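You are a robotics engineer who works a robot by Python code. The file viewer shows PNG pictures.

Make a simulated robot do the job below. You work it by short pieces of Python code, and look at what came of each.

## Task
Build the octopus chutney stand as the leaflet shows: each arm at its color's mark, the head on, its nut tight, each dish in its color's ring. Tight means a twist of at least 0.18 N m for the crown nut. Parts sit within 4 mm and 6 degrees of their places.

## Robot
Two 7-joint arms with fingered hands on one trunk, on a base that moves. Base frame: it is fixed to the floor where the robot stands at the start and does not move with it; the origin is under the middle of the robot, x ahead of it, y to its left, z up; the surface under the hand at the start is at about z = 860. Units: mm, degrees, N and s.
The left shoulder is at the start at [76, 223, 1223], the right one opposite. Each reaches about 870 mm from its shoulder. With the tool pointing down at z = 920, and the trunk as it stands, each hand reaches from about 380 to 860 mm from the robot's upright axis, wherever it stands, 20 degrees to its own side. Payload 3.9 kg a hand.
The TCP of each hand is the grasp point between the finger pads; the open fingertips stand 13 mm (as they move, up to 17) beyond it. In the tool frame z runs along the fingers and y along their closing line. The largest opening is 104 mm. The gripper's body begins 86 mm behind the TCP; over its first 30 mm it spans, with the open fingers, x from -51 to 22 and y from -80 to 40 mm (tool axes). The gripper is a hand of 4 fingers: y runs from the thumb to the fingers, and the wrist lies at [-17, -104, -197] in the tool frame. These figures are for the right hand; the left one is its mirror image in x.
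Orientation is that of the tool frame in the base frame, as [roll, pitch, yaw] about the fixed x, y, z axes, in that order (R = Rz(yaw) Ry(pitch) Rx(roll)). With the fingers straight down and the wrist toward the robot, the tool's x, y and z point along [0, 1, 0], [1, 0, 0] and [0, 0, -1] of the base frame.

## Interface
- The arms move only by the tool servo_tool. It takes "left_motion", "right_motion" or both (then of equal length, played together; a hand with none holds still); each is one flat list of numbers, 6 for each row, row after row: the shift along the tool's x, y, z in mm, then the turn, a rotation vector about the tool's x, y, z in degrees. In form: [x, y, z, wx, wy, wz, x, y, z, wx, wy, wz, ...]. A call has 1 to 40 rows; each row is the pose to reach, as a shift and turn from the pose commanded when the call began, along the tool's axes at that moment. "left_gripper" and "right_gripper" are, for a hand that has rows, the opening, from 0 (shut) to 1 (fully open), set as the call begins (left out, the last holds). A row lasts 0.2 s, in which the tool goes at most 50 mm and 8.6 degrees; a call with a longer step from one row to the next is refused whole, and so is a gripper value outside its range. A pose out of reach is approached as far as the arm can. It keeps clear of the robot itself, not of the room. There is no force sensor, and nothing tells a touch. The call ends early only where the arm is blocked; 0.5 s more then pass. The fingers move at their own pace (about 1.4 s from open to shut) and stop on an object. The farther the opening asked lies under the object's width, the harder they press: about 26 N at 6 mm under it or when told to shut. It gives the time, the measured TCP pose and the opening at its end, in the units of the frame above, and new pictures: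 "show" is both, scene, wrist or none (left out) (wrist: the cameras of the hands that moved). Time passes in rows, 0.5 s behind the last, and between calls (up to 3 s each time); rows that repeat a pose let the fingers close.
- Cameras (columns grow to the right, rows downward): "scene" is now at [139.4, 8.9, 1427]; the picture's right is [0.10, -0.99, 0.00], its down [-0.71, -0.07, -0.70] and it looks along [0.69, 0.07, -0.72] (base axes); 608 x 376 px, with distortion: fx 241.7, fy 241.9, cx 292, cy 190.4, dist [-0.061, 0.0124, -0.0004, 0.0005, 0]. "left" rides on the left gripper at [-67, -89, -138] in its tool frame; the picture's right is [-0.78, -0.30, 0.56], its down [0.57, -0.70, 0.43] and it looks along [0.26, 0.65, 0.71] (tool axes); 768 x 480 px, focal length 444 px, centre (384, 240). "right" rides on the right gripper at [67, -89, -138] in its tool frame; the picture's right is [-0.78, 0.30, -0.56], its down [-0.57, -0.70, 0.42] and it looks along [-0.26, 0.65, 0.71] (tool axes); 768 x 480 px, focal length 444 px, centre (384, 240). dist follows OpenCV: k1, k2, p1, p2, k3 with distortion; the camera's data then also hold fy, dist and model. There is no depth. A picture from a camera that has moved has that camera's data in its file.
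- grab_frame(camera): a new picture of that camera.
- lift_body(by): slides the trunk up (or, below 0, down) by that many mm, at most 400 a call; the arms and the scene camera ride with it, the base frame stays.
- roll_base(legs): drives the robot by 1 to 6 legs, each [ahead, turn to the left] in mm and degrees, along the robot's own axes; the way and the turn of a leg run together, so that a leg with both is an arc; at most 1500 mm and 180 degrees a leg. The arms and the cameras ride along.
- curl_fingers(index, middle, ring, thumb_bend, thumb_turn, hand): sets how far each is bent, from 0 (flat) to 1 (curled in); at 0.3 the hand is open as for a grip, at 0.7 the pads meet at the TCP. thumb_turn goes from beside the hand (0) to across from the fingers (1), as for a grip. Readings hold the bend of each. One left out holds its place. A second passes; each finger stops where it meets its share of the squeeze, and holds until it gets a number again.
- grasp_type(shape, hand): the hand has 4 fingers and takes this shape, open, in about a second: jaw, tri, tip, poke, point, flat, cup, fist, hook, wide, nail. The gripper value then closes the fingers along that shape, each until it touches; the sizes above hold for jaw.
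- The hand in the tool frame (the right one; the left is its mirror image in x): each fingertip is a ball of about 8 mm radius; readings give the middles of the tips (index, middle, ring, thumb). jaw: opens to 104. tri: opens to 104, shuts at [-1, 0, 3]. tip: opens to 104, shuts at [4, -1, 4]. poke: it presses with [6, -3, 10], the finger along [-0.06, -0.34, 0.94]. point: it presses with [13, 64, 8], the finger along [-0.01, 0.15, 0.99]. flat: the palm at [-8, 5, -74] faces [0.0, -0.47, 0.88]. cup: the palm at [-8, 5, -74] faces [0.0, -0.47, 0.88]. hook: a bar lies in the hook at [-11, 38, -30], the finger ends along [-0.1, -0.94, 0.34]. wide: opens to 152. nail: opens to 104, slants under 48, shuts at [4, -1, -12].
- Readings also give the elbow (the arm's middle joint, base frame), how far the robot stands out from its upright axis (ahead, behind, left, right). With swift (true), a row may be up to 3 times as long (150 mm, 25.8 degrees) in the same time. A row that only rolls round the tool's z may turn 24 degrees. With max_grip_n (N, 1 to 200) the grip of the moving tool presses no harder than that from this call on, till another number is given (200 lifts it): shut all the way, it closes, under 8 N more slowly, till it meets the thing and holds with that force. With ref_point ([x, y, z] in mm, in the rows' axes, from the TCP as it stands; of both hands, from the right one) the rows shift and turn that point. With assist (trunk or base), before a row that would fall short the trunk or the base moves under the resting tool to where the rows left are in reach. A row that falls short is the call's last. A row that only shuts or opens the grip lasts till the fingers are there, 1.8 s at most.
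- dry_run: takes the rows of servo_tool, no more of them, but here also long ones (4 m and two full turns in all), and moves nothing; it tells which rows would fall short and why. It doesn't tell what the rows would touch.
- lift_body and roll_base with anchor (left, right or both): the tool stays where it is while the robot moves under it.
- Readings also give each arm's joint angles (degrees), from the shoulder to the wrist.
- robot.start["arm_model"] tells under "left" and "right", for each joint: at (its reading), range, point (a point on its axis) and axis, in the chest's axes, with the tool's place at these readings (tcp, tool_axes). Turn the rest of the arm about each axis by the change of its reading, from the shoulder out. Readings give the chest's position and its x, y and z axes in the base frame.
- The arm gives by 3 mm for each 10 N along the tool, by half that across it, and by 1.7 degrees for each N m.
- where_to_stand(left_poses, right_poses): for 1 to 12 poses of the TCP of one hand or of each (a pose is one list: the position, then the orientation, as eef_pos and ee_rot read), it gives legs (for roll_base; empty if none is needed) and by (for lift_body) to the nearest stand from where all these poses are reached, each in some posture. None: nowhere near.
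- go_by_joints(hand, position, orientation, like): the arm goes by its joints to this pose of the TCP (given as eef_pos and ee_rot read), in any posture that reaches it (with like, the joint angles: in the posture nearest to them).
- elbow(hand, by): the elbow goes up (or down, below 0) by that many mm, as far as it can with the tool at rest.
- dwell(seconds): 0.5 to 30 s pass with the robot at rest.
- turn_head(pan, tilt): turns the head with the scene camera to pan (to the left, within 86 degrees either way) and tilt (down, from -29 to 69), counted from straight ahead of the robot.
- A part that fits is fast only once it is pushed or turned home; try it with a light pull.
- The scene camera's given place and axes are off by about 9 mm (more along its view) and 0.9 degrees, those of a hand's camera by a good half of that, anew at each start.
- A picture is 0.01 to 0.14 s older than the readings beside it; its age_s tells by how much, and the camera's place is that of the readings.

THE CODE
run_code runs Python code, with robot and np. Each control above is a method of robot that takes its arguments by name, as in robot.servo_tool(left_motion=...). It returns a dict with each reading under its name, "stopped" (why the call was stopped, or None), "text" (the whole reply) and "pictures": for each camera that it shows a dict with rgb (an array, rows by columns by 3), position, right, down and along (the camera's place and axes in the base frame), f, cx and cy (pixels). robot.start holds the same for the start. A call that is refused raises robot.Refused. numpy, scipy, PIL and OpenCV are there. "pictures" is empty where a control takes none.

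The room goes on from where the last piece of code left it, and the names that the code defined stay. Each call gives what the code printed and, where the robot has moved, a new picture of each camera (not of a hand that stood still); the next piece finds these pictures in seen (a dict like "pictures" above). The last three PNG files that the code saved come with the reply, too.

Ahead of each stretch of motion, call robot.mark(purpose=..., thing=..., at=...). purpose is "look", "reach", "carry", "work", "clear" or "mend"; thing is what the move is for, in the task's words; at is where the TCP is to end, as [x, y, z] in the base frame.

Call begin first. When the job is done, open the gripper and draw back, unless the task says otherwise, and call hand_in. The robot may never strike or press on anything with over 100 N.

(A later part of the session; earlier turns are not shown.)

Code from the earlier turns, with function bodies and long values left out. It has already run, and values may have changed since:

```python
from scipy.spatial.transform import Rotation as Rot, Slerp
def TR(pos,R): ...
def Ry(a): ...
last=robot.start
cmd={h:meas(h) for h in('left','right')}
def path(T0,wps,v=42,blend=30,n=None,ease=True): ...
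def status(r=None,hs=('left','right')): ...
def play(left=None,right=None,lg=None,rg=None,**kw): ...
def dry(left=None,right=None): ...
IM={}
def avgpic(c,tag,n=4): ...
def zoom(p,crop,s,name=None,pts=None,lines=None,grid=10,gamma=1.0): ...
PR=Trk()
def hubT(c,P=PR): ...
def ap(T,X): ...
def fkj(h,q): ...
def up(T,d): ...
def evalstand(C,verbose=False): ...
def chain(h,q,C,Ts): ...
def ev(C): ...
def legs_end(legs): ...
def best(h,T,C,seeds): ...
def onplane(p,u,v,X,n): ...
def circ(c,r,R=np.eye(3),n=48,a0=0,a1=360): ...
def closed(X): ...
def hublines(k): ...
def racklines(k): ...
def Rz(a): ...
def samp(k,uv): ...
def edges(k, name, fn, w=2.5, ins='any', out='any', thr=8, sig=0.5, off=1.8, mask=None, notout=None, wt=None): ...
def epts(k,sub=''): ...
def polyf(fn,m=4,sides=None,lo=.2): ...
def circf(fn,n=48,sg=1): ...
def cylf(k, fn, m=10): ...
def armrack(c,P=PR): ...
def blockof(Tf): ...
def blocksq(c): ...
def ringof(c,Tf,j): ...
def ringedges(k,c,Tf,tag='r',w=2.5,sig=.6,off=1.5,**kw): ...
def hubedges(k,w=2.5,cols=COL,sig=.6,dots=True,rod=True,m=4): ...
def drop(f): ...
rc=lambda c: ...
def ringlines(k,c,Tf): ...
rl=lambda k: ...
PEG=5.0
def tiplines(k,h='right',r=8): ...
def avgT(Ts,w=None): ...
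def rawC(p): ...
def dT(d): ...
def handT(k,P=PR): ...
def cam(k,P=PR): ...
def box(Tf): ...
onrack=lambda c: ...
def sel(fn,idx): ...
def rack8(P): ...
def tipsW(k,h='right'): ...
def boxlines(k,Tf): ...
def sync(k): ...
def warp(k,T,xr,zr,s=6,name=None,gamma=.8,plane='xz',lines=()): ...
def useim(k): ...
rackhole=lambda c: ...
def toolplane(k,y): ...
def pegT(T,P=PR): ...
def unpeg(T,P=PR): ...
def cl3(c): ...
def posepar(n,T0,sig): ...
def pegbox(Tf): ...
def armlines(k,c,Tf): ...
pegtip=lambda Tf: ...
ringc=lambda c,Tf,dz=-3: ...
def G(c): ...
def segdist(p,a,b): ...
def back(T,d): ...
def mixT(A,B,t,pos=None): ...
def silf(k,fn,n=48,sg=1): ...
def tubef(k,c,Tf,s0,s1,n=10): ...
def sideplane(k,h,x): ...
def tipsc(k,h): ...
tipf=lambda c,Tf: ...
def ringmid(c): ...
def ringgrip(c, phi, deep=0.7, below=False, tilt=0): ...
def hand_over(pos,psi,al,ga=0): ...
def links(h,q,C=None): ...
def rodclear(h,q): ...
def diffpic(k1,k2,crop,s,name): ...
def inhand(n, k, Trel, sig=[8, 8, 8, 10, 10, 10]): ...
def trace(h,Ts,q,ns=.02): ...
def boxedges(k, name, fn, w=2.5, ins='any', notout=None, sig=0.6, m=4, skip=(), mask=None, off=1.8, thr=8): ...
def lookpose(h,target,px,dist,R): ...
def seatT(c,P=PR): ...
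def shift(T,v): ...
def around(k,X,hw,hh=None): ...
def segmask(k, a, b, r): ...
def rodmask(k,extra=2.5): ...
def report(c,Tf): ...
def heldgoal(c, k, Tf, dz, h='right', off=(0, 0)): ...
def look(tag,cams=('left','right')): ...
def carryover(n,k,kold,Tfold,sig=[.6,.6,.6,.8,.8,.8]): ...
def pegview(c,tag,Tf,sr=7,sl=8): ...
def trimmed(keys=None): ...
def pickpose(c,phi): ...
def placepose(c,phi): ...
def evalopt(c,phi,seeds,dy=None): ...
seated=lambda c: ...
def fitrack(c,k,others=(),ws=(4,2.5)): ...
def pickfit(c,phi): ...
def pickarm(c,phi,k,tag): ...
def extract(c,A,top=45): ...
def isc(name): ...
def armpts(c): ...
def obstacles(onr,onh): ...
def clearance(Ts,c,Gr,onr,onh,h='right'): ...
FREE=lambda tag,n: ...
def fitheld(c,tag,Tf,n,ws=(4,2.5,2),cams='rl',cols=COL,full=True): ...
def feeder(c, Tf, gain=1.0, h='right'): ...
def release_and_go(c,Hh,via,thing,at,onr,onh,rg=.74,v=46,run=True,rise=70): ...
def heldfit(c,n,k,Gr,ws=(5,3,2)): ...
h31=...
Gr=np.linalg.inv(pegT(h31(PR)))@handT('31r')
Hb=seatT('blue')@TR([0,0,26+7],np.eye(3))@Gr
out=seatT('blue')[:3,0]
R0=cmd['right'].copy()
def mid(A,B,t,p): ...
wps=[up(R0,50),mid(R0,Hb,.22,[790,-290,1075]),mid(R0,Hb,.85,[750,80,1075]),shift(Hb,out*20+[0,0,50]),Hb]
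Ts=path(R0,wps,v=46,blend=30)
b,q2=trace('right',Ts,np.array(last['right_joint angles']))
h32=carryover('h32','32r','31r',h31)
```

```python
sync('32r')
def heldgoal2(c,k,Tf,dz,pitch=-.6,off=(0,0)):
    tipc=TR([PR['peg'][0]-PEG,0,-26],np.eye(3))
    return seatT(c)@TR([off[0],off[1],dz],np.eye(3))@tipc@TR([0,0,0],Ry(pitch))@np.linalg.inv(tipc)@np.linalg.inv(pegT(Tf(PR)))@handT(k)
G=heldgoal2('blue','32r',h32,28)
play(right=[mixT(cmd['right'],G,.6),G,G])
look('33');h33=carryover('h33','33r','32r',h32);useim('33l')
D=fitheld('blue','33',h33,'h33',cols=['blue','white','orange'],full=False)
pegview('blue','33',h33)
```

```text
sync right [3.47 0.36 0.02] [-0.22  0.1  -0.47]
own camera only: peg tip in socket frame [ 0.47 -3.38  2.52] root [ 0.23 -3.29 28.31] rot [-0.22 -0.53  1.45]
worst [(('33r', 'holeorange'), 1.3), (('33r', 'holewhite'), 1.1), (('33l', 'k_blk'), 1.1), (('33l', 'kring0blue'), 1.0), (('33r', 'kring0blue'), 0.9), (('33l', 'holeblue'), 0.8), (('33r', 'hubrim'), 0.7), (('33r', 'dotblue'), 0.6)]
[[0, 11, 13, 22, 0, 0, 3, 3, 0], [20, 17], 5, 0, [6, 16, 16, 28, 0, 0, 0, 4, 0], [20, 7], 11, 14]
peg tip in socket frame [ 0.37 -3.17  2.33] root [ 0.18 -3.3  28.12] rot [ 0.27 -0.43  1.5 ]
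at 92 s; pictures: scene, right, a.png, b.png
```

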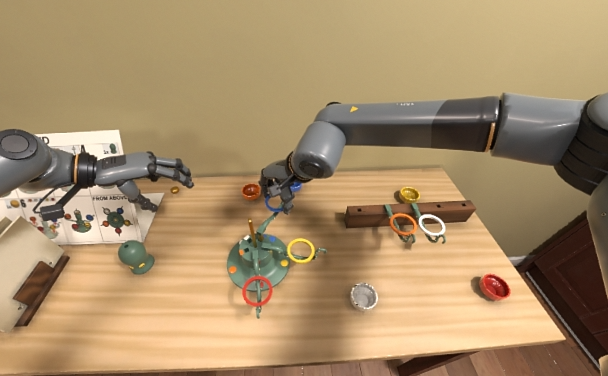

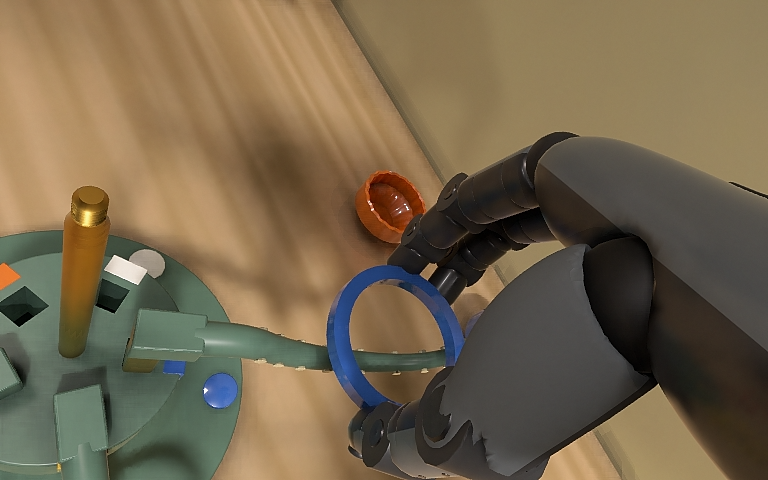

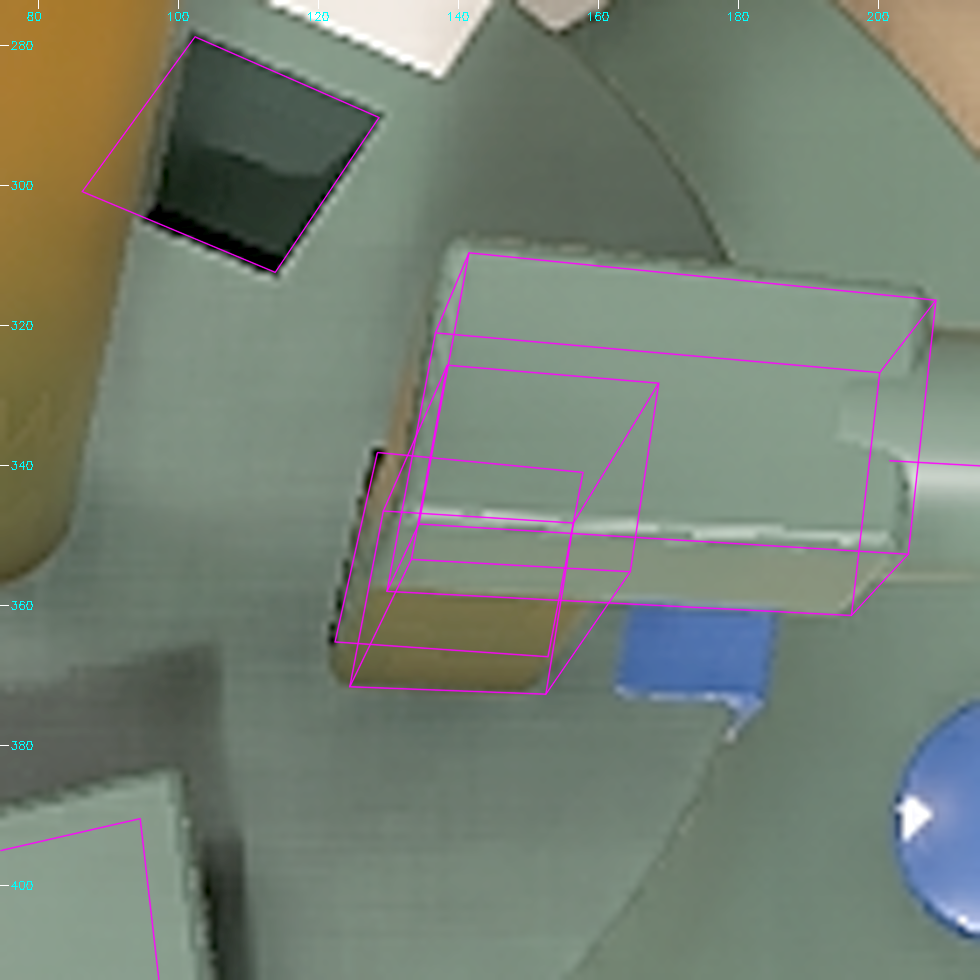

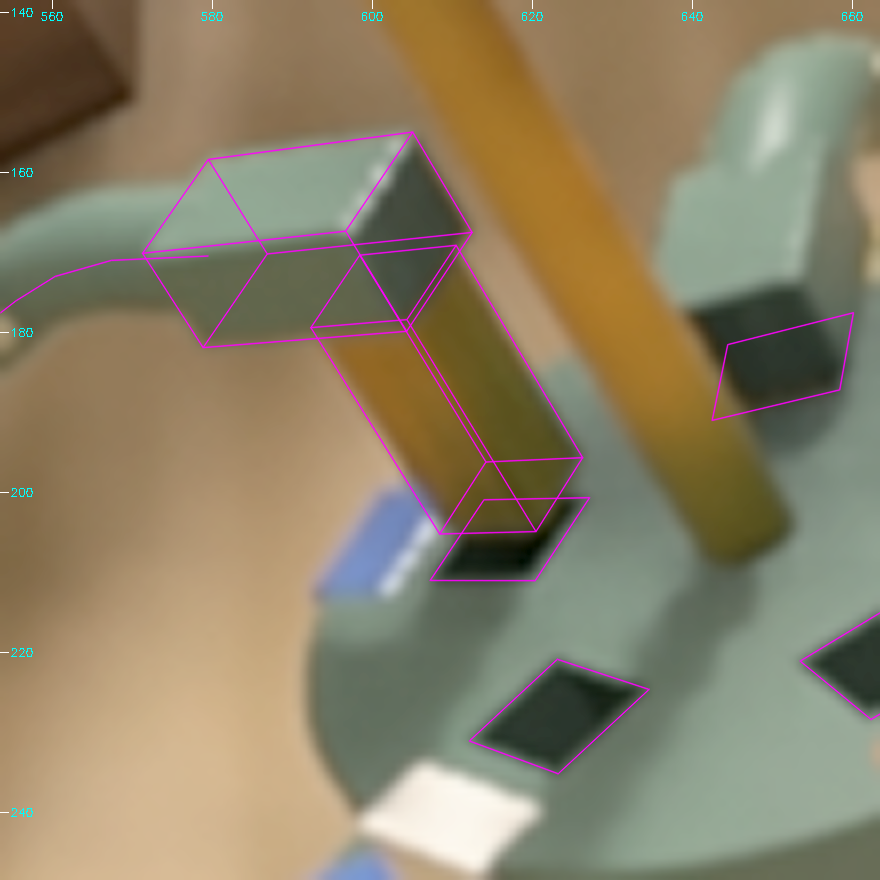

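```python
status(hs=['right']);print(PR['h33'],PR['e_33r'])
for k in['31r','32r','33r']:
    r=IM[k]['read'];print(k,r['right_gripper_width'],np.round(r['right_fingertips'],1).tolist(),r['right_bend'])
for k,f in(('31r',h31),('32r',h32),('33r',h33)):
    Gk=np.linalg.inv(handT(k))@pegT(f(PR));print(k,Gk[:3,3],Rot.from_matrix(Gk[:3,:3]).as_euler('xyz',degrees=True))
print(np.linalg.inv(G)@handT('33r'))
a=IM['32r']['rgb'];b=IM['33r']['rgb']
zoom(np.dstack([a[...,1],b[...,1],b[...,1]]),(100,220,520,480),2.4,'a.png',grid=0,gamma=.7);
im2=avgpic('right','33b');
b2=im2['rgb'];zoom(np.dstack([b[...,1],b2[...,1],b2[...,1]]),(100,220,520,480),2.4,'b.png',grid=0,gamma=.7);
```

```text
t 92.1 stopped None chest [193.2, 13.9, 1216.5] base [193.6, 12.1, 8.1]
right [705.3, 158.3, 986.8] [179.9, -1.6, 140.5] w 50.3 err [-0.07 -1.3   1.31] [0.08 0.22 0.39] q [95.0, 46.3, -92.8, 96.0, -98.4, 39.9, -144.9]
[ 0.7  -0.   -0.48  0.22 -0.03  1.07] [ 0.45 -0.47  0.2  -0.07  0.04 -0.01]
31r 50.9 [[10.9, 34.2, 3.6], [-11.1, 33.3, 4.0], [-30.1, -4.5, -63.3], [-0.5, -36.1, 3.6]] [0.5, 0.51, 1.0, 0.51, 1.0]
32r 50.3 [[10.9, 34.2, 3.6], [-11.1, 33.3, 4.0], [-30.7, -5.0, -63.4], [1.0, -34.7, 3.1]] [0.5, 0.5, 1.0, 0.51, 1.0]
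33r 50.3 [[10.9, 34.2, 3.6], [-11.1, 33.3, 4.0], [-30.7, -5.0, -63.4], [-1.9, -34.7, 2.9]] [0.5, 0.5, 1.0, 0.51, 1.0]
31r [ 75.64 -36.55  28.8 ] [179.38   1.99 154.32]
32r [ 75.81 -36.21  29.14] [179.25   1.77 154.44]
33r [ 74.52 -37.2   29.63] [179.44   1.79 153.37]
[[ 1.    0.01  0.   -0.36]
 [-0.01  1.   -0.   -1.2 ]
 [-0.    0.    1.   -0.36]
 [ 0.    0.    0.    1.  ]]
at 92 s; pictures: a.png, b.png
```

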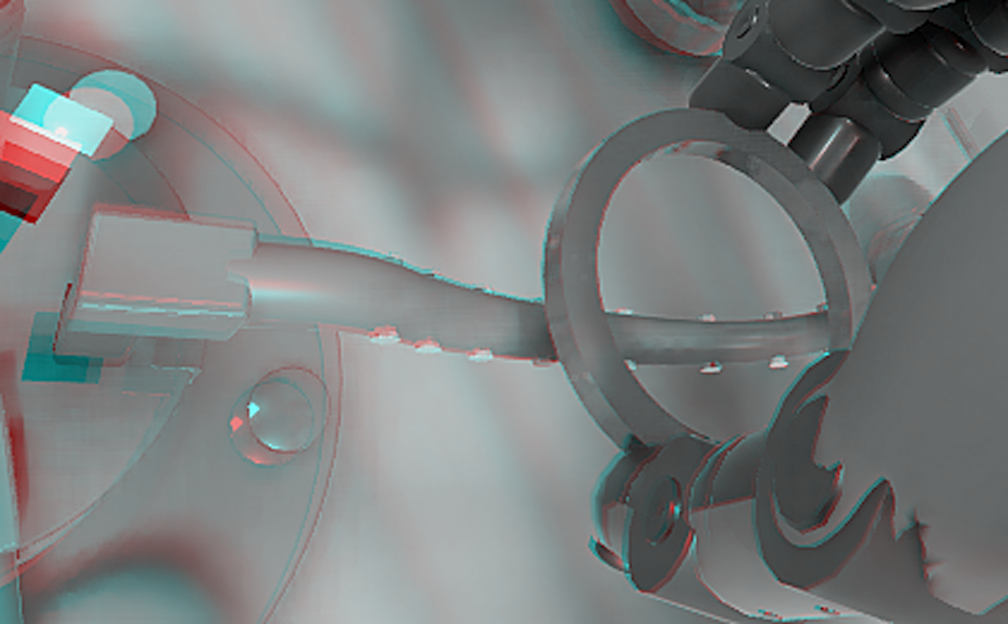

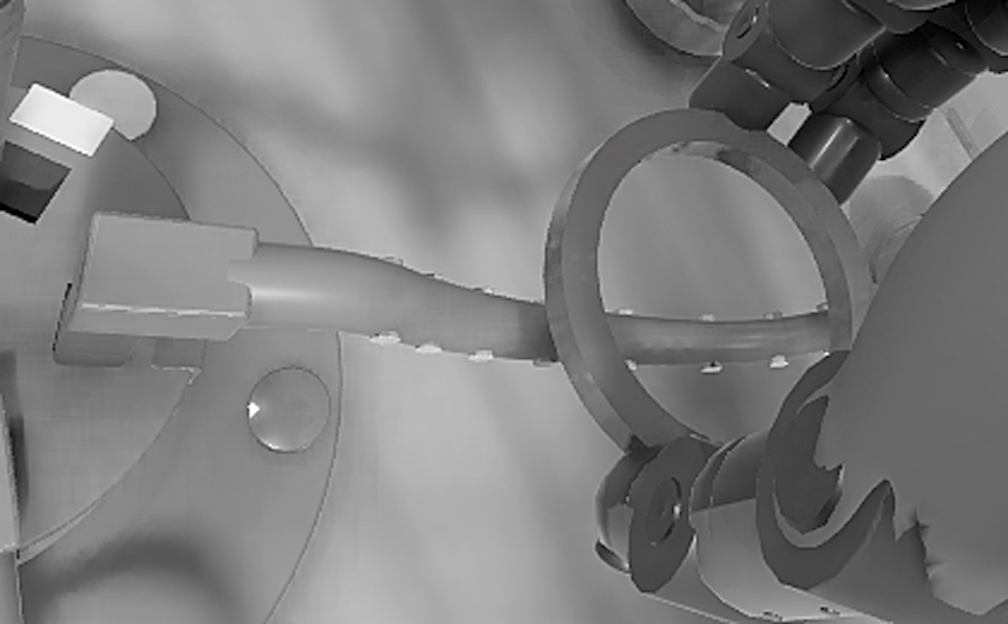

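```python
sync('33r')
def nudge(c,Tf,dz,rot=(0,0,0),gain=1.,off=(0,0)):
    # from the present command: turn about the peg tip by rot (socket axes), tip to socket centre
    S=seatT(c);D=np.linalg.inv(S)@pegT(Tf(PR));p0=np.array([PR['peg'][0]-PEG,0,0]);tip=ap(D,p0+[0,0,-PR['peg'][2]])[0]
    goal=np.r_[tip[:2]-gain*(tip[:2]-p0[:2]-np.array(off)),tip[2]+dz-D[2,3]]
    M=TR(goal,Rot.from_rotvec(np.radians(rot)).as_matrix())@TR(-tip,np.eye(3))
    return S@M@np.linalg.inv(S)@cmd['right']
G=nudge('blue',h33,27.6,rot=(0,0,-.9),gain=.95)
play(right=[G,G])
look('34');h34=carryover('h34','34r','33r',h33);useim('34l')
D=fitheld('blue','34',h34,'h34',cols=['blue','white','orange'],full=False)
status(hs=['right']);print(PR['h34'],last['right_fingertips'])
pegview('blue','34',h34)
```

```text
sync right [-0.49 -1.16  0.35] [0.1  0.18 0.43]
own camera only: peg tip in socket frame [ 0.29 -0.51  1.94] root [ 0.1  -0.49 27.73] rot [-0.07 -0.43  0.6 ]
worst [(('34r', 'holeorange'), 1.5), (('34r', 'holeblue'), 1.1), (('34r', 'hubrim'), 1.0), (('34r', 'kring0blue'), 1.0), (('34l', 'kring1blue'), 1.0), (('34r', 'holewhite'), 0.9), (('34l', 'k_blk'), 0.8), (('34l', 'kring0blue'), 0.7)]
[[4, 11, 11, 22, 0, 0, 3, 3, 0], [19, 17], 6, 0, [6, 16, 16, 29, 0, 0, 0, 5, 0], [17, 3], 12, 12]
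peg tip in socket frame [ 0.1  -0.49  2.13] root [-0.02 -0.61 27.92] rot [ 0.25 -0.28  0.66]
t 92.6 stopped None chest [193.2, 14.1, 1216.5] base [193.6, 12.1, 8.1]
right [705.4, 160.5, 986.0] [179.9, -1.5, 139.5] w 50.3 err [0.43 0.32 0.68] [-0.08 -0.04 -0.15] q [95.4, 46.0, -93.0, 96.0, -99.4, 40.3, -142.9]
[ 0.    0.06 -0.06  0.07  0.16  0.08] [[10.9, 34.2, 3.6], [-11.1, 33.3, 4.0], [-30.7, -5.0, -63.4], [-1.9, -34.7, 2.9]]
at 93 s; pictures: scene, a.png, b.png
```

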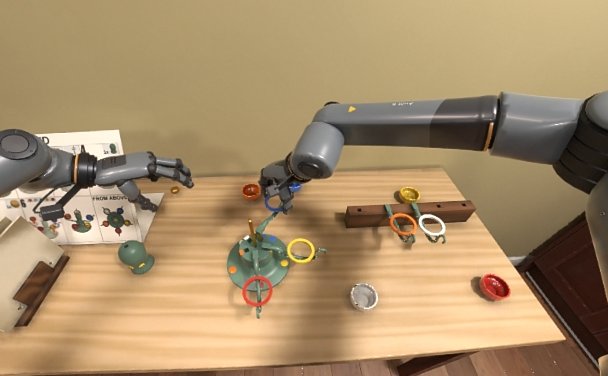

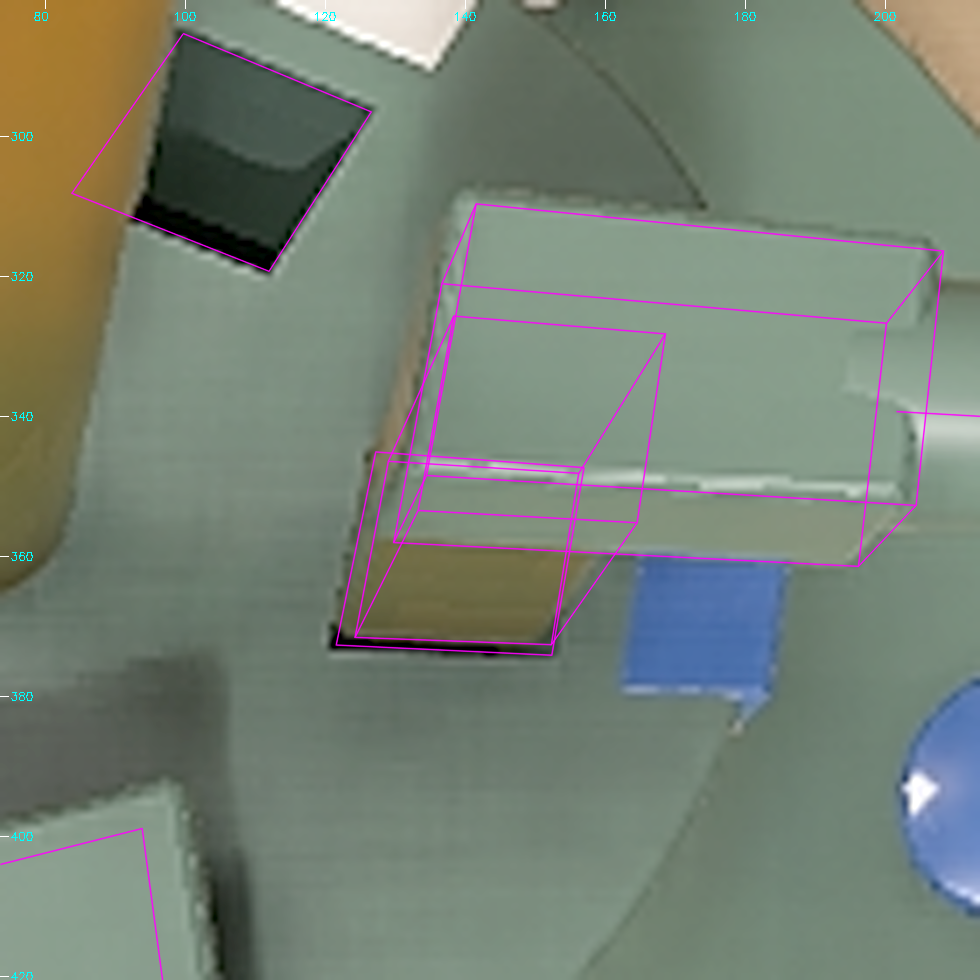

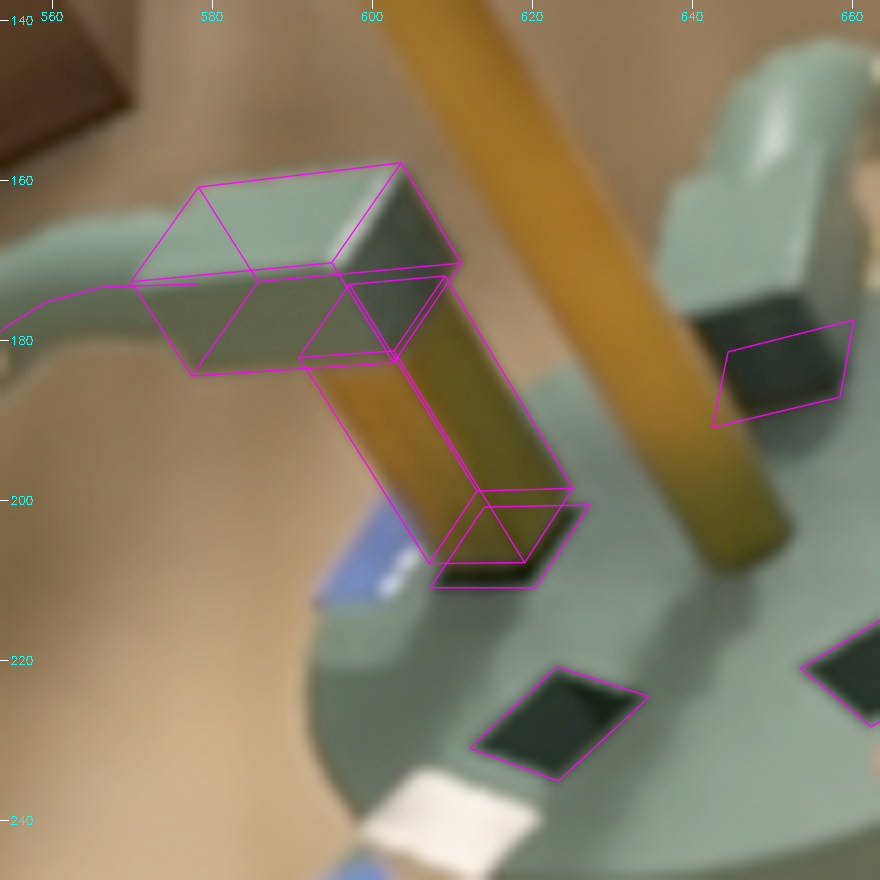

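```python
g=feeder('blue',h34)
play(right=[g(26.6),g(24.5),g(21.5),g(18)])
look('35');h35=carryover('h35','35r','34r',h34);useim('35l')
D=fitheld('blue','35',h35,'h35',cols=['white','orange'],full=False)
status(hs=['right']);print(PR['h35'],last['right_fingertips'])
pegview('blue','35',h35)
```

```text
own camera only: peg tip in socket frame [ 0.43  0.47 -2.21] root [ 1.43  0.12 23.57] rot [0.78 2.21 0.73]
worst [(('35r', 'holeorange'), 1.3), (('35l', 'kring0blue'), 1.3), (('35r', 'hubrim'), 1.0), (('35l', 'k_blk'), 1.0), (('35r', 'kring0blue'), 0.9), (('35r', 'holewhite'), 0.8), (('35l', 'k_peg'), 0.7), (('35r', 'dotblue'), 0.6)]
[[11, 8, 20, 0, 0, 3, 3, 0], [19, 16], 2, 0, [16, 16, 31, 0, 0, 0, 0, 0], [19, 0], 13, 13]
peg tip in socket frame [-0.39  0.25 -1.03] root [ 0.97 -0.28 24.74] rot [1.19 3.   1.01]
t 93.8 stopped None chest [195.5, 13.2, 1217.1] base [193.6, 12.1, 8.1]
right [707.0, 160.5, 976.2] [179.7, -1.6, 139.4] w 50.0 err [ 1.98 -0.19  0.79] [ 0.14 -0.09 -0.25] q [94.7, 45.3, -93.3, 95.5, -100.4, 39.7, -142.4]
[0.08 0.08 0.58 0.83 3.25 0.42] [[10.9, 34.2, 3.6], [-10.7, 34.2, 3.9], [-30.7, -5.0, -63.4], [-1.9, -34.7, 2.9]]
at 94 s; pictures: scene, right, a.png, b.png
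```

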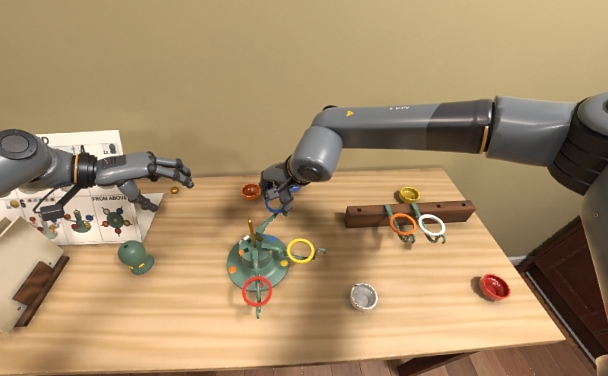

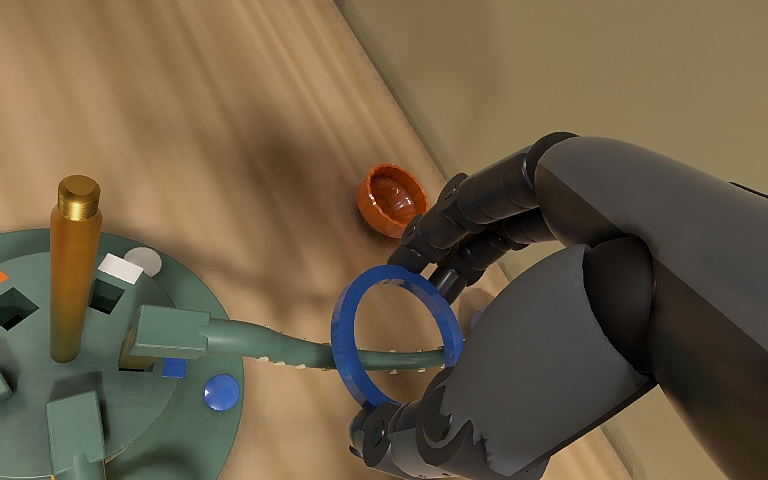

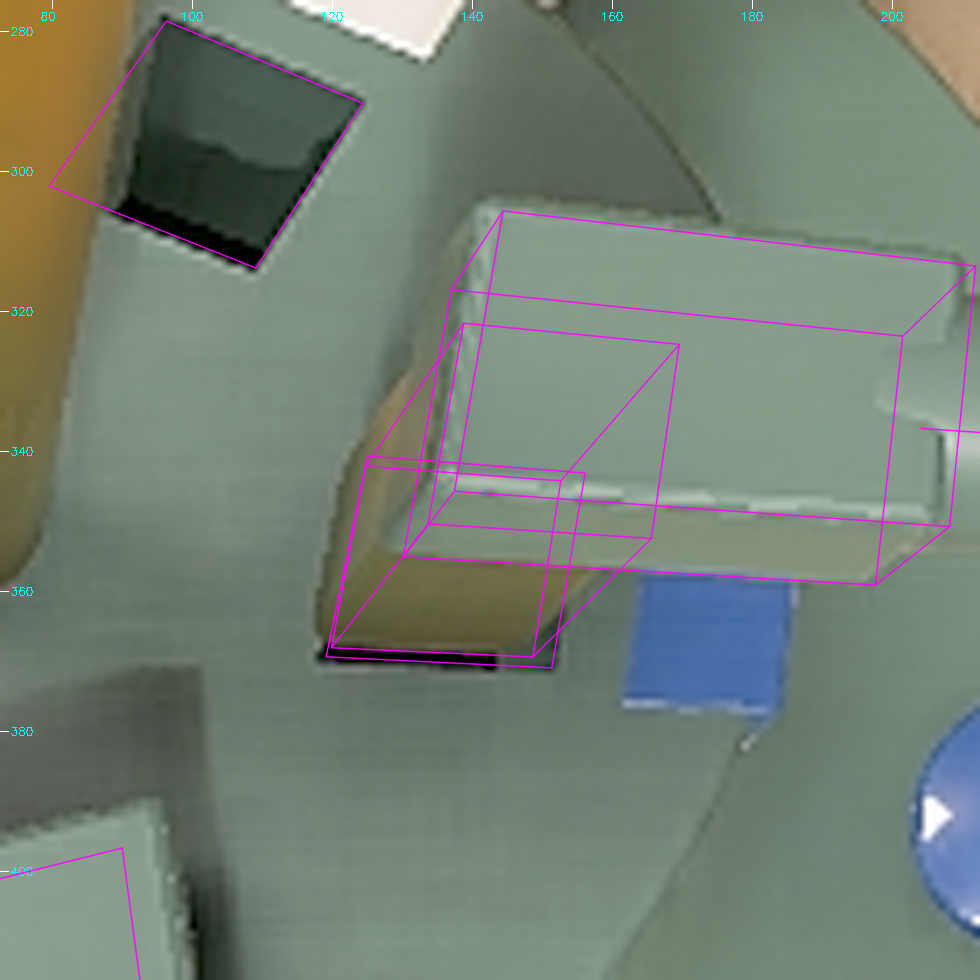

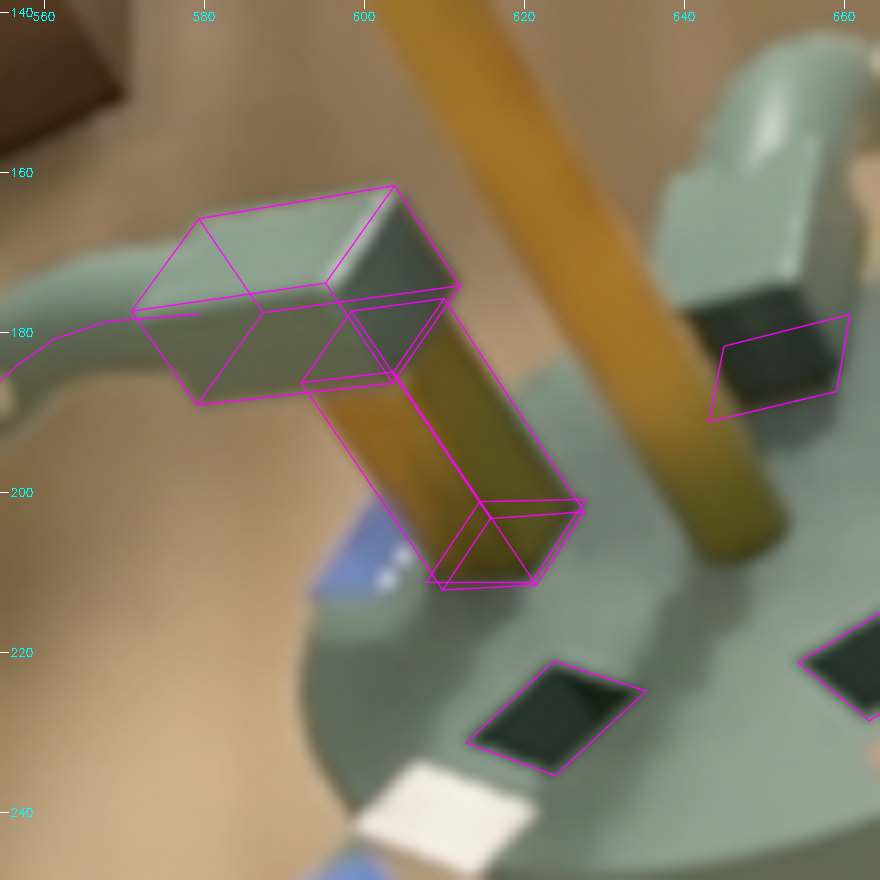

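```python
h35=inhand('h35','35r',np.linalg.inv(handT('35r'))@h35(PR),[1.5,1.5,1.5,4,4,4])
D=fitheld('blue','35',h35,'h35',ws=(3,2.5,2),cols=['white','orange'],full=False)
print(PR['h35'],PR['e_35r'],PR['peg'],PR['hub'])
pegview('blue','35',h35)
s=hubT('blue')[:3,3]
zoom(IM['35r'],around('35r',s,35),14,'c.png',grid=10,gamma=.6);
print(np.linalg.inv(seatT('blue'))@handT('35r')@np.linalg.inv(np.linalg.inv(seatT('blue'))@handT('34r')))
print(seatT('blue')[:3,:3].T@(handT('35r')[:3,3]-handT('34r')[:3,3]), seatT('blue')[:3,:3].T@(g(18)[:3,3]-g(27.92)[:3,3]))
```

```text
own camera only: peg tip in socket frame [-0.72  0.05 -0.31] root [ 0.62 -0.38 25.46] rot [0.96 2.97 0.85]
worst [(('35r', 'holeorange'), 1.3), (('35l', 'kring0blue'), 1.3), (('35l', 'k_blk'), 1.2), (('35r', 'hubrim'), 1.0), (('35r', 'kring0blue'), 1.0), (('35r', 'holewhite'), 0.8), (('35l', 'k_peg'), 0.7), (('35r', 'dotblue'), 0.5)]
[[11, 8, 20, 0, 0, 4, 3, 0], [19, 16], 2, 0, [16, 16, 31, 0, 0, 0, 0, 0], [20, 0], 14, 13]
peg tip in socket frame [-0.49  0.38 -0.93] root [ 0.94 -0.25 24.84] rot [1.42 3.15 1.09]
[-0.    0.07 -0.05  0.24  0.16  0.09] [ 0.17 -0.8  -0.79  0.04  0.1  -0.07] [ 5.36  4.62 25.79] [602.81 186.24 930.08 201.66]
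[[ 1.    0.    0.    1.46]
 [-0.    1.   -0.    0.85]
 [-0.    0.    1.   -8.38]
 [ 0.    0.    0.    1.  ]]
[ 1.46  0.62 -8.39] [ 0.02  0.02 -9.92]
at 94 s; pictures: a.png, b.png, c.png
```

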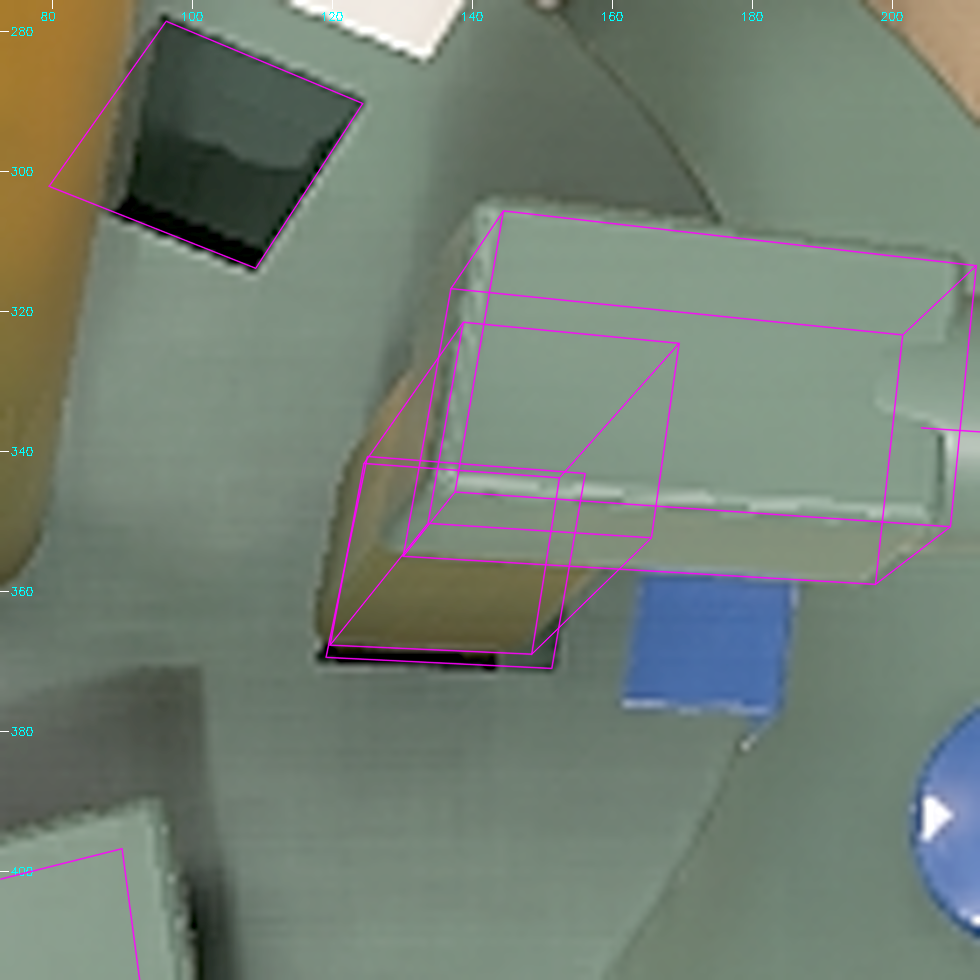

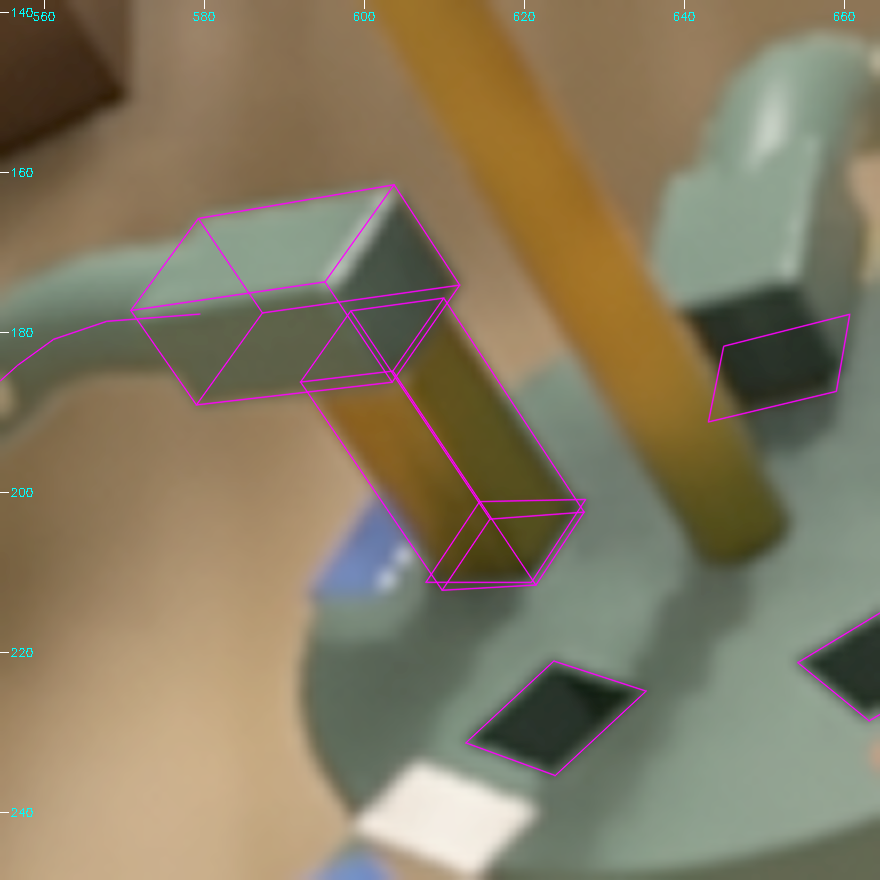

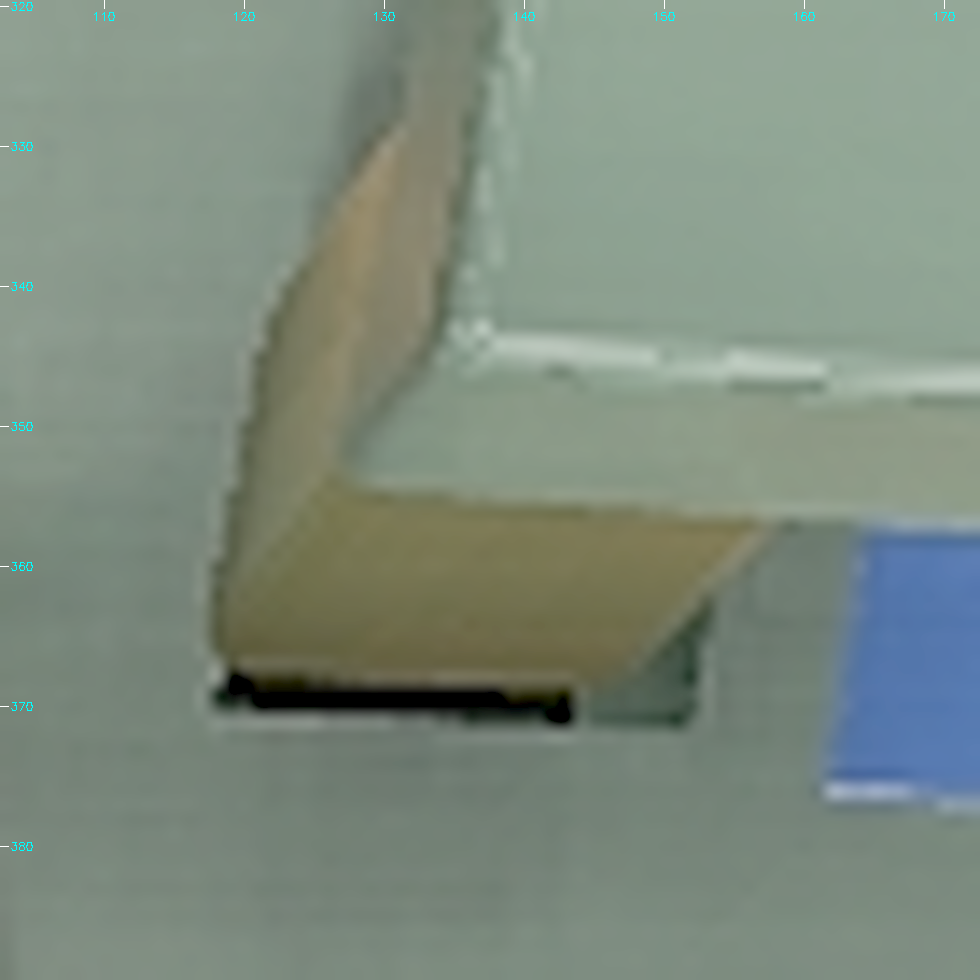

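```python
robot.mark(purpose='mend',thing='blue arm',at=list((seatT('blue')@Gr)[:3,3]))
sync('35r')
G=nudge('blue',h35,27.6,rot=(-1.2,-3.4,-.9),off=(.4,0))
G0=up(cmd['right'],4)
print(G[:3,3]-cmd['right'][:3,3])
play(right=[G0,mixT(G0,G,.7),G,G])
look('36');h36=carryover('h36','36r','35r',h35,[1,1,1,2,2,2]);useim('36l')
D=fitheld('blue','36',h36,'h36',ws=(5,3,2),cols=['blue','white','orange'],full=False)
status(hs=['right']);print(PR['h36'],last['right_fingertips'])
pegview('blue','36',h36)
zoom(IM['36r'],around('36r',s,35),14,'c.png',grid=10,gamma=.6);
```

```text
sync right [ 1.62 -0.6   1.69] [ 0.03 -0.01 -0.12]
[-2.21 -0.1   7.75]
own camera only: peg tip in socket frame [ 0.35  0.78 -1.48] root [-0.31  0.85 24.3 ] rot [-0.13 -1.47 -0.3 ]
worst [(('36r', 'holeorange'), 1.2), (('36r', 'k_blk'), 1.1), (('36l', 'k_blk'), 1.1), (('36r', 'holeblue'), 1.0), (('36r', 'kring0blue'), 1.0), (('36r', 'hubrim'), 0.9), (('36r', 'holewhite'), 0.8), (('36l', 'kring0blue'), 0.8)]
[[5, 7, 8, 24, 0, 0, 3, 0, 0], [17, 16], 4, 0, [5, 16, 16, 30, 0, 0, 0, 5, 0], [11, 5], 10, 12]
peg tip in socket frame [-0.03  0.33 -0.92] root [-0.62  0.56 24.85] rot [-0.5  -1.31 -0.4 ]
t 94.7 stopped None chest [195.1, 13.3, 1217.0] base [193.5, 12.1, 8.1]
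right [703.5, 160.1, 983.4] [179.5, 2.0, 138.6] w 50.0 err [-0.93  0.12 -1.45] [-0.1   0.06 -0.03] q [97.5, 44.6, -93.9, 97.5, -104.9, 42.6, -137.0]
[-0.05  0.12 -0.44 -0.6  -1.09 -0.65] [[10.9, 34.2, 3.6], [-10.7, 34.2, 3.9], [-30.7, -5.0, -63.4], [-1.9, -34.7, 2.9]]
at 95 s; pictures: scene, right, a.png, b.png, c.png
```

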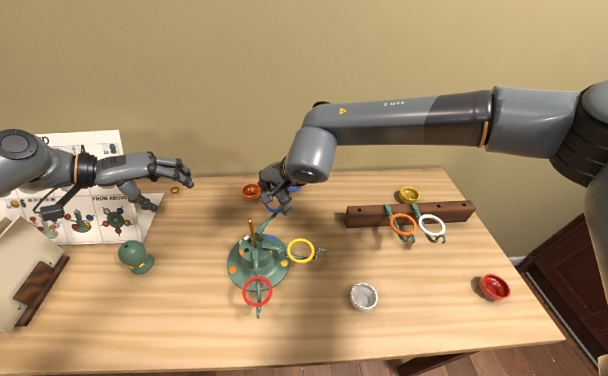

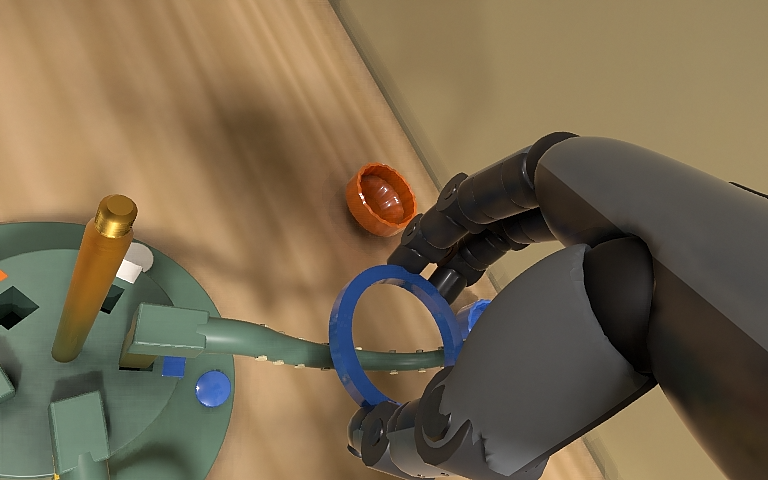

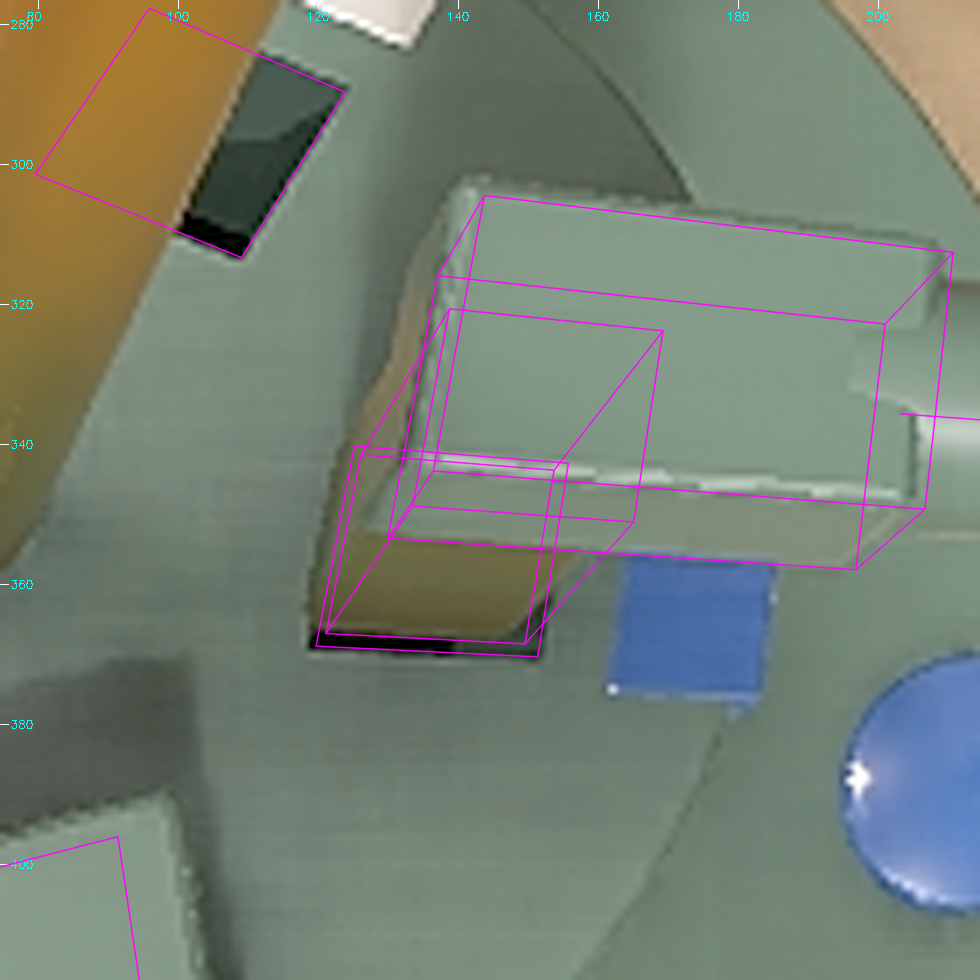

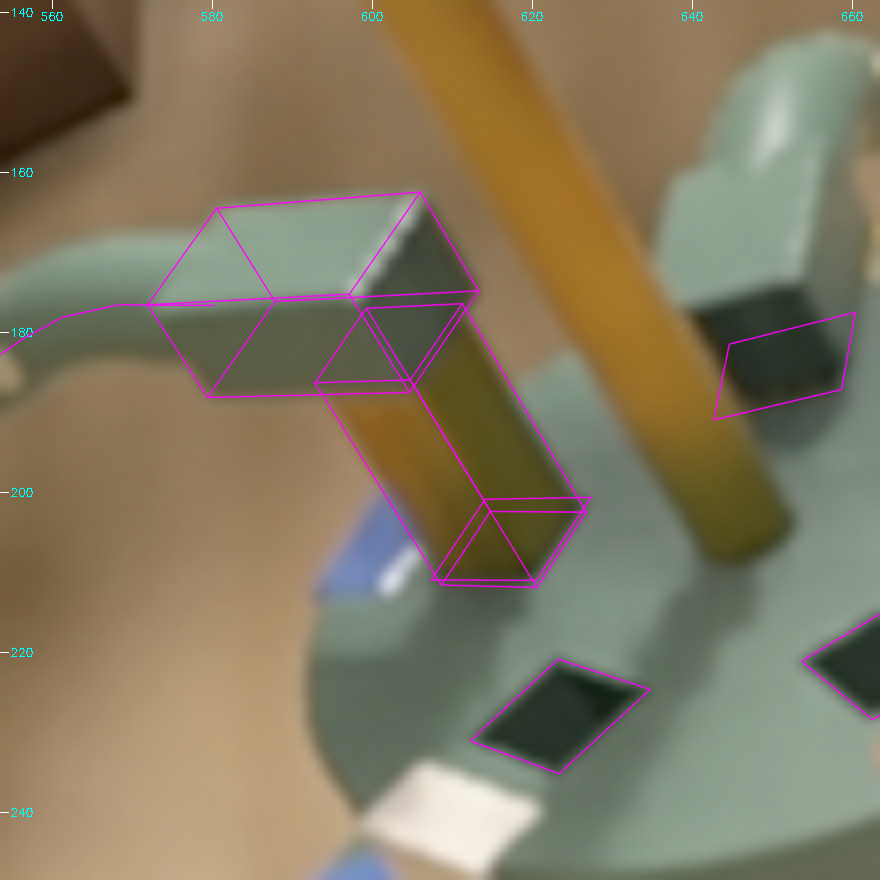

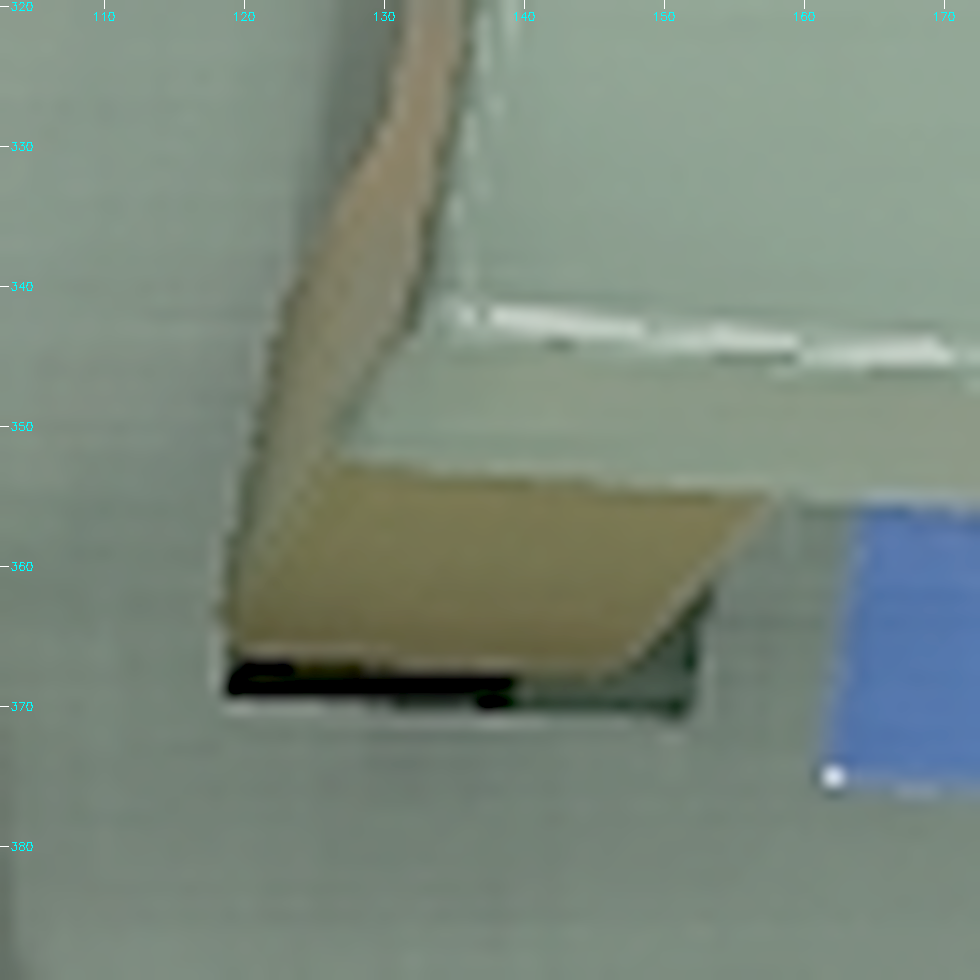

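```python
Rs=seatT('blue')[:3,:3]
G=shift(cmd['right'],Rs@[1.2,-.8,0.2])
play(right=[G,G])
look('37');h37=carryover('h37','37r','36r',h36,[1,1,1,1.5,1.5,1.5]);useim('37l')
D=fitheld('blue','37',h37,'h37',ws=(4,3,2),cols=['blue','white','orange'],full=False)
status(hs=['right']);print(PR['h37'],last['right_fingertips'])
pegview('blue','37',h37)
zoom(IM['37r'],around('37r',s,35),14,'c.png',grid=10,gamma=.6);
```

```text
own camera only: peg tip in socket frame [ 0.03  0.57 -0.96] root [-0.5   0.66 24.82] rot [-0.18 -1.19 -0.74]
worst [(('37r', 'dotwhite'), 1.3), (('37r', 'holeblue'), 1.2), (('37r', 'holeorange'), 1.0), (('37r', 'kring0blue'), 1.0), (('37l', 'kring0blue'), 0.9), (('37r', 'holewhite'), 0.8), (('37r', 'hubrim'), 0.8), (('37l', 'holeblue'), 0.8)]
[[5, 7, 7, 23, 0, 0, 4, 2, 0], [17, 17], 3, 0, [5, 16, 16, 29, 0, 0, 0, 2, 0], [15, 3], 8, 12]
peg tip in socket frame [-0.15  0.41 -0.8 ] root [-0.67  0.58 24.98] rot [-0.36 -1.15 -0.87]
t 95.2 stopped None chest [194.1, 13.3, 1216.7] base [193.6, 12.1, 8.1]
right [704.6, 159.7, 982.9] [179.5, 2.0, 138.6] w 50.0 err [-0.8   0.79 -2.15] [-0.1   0.06 -0.03] q [97.4, 44.7, -93.9, 97.5, -104.7, 42.5, -137.3]
[-0.6   0.04  0.19  0.14  0.12 -0.56] [[10.9, 34.2, 3.6], [-10.8, 33.0, 5.0], [-30.7, -5.0, -63.4], [0.0, -35.0, 2.8]]
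at 95 s; pictures: scene, a.png, b.png, c.png
```

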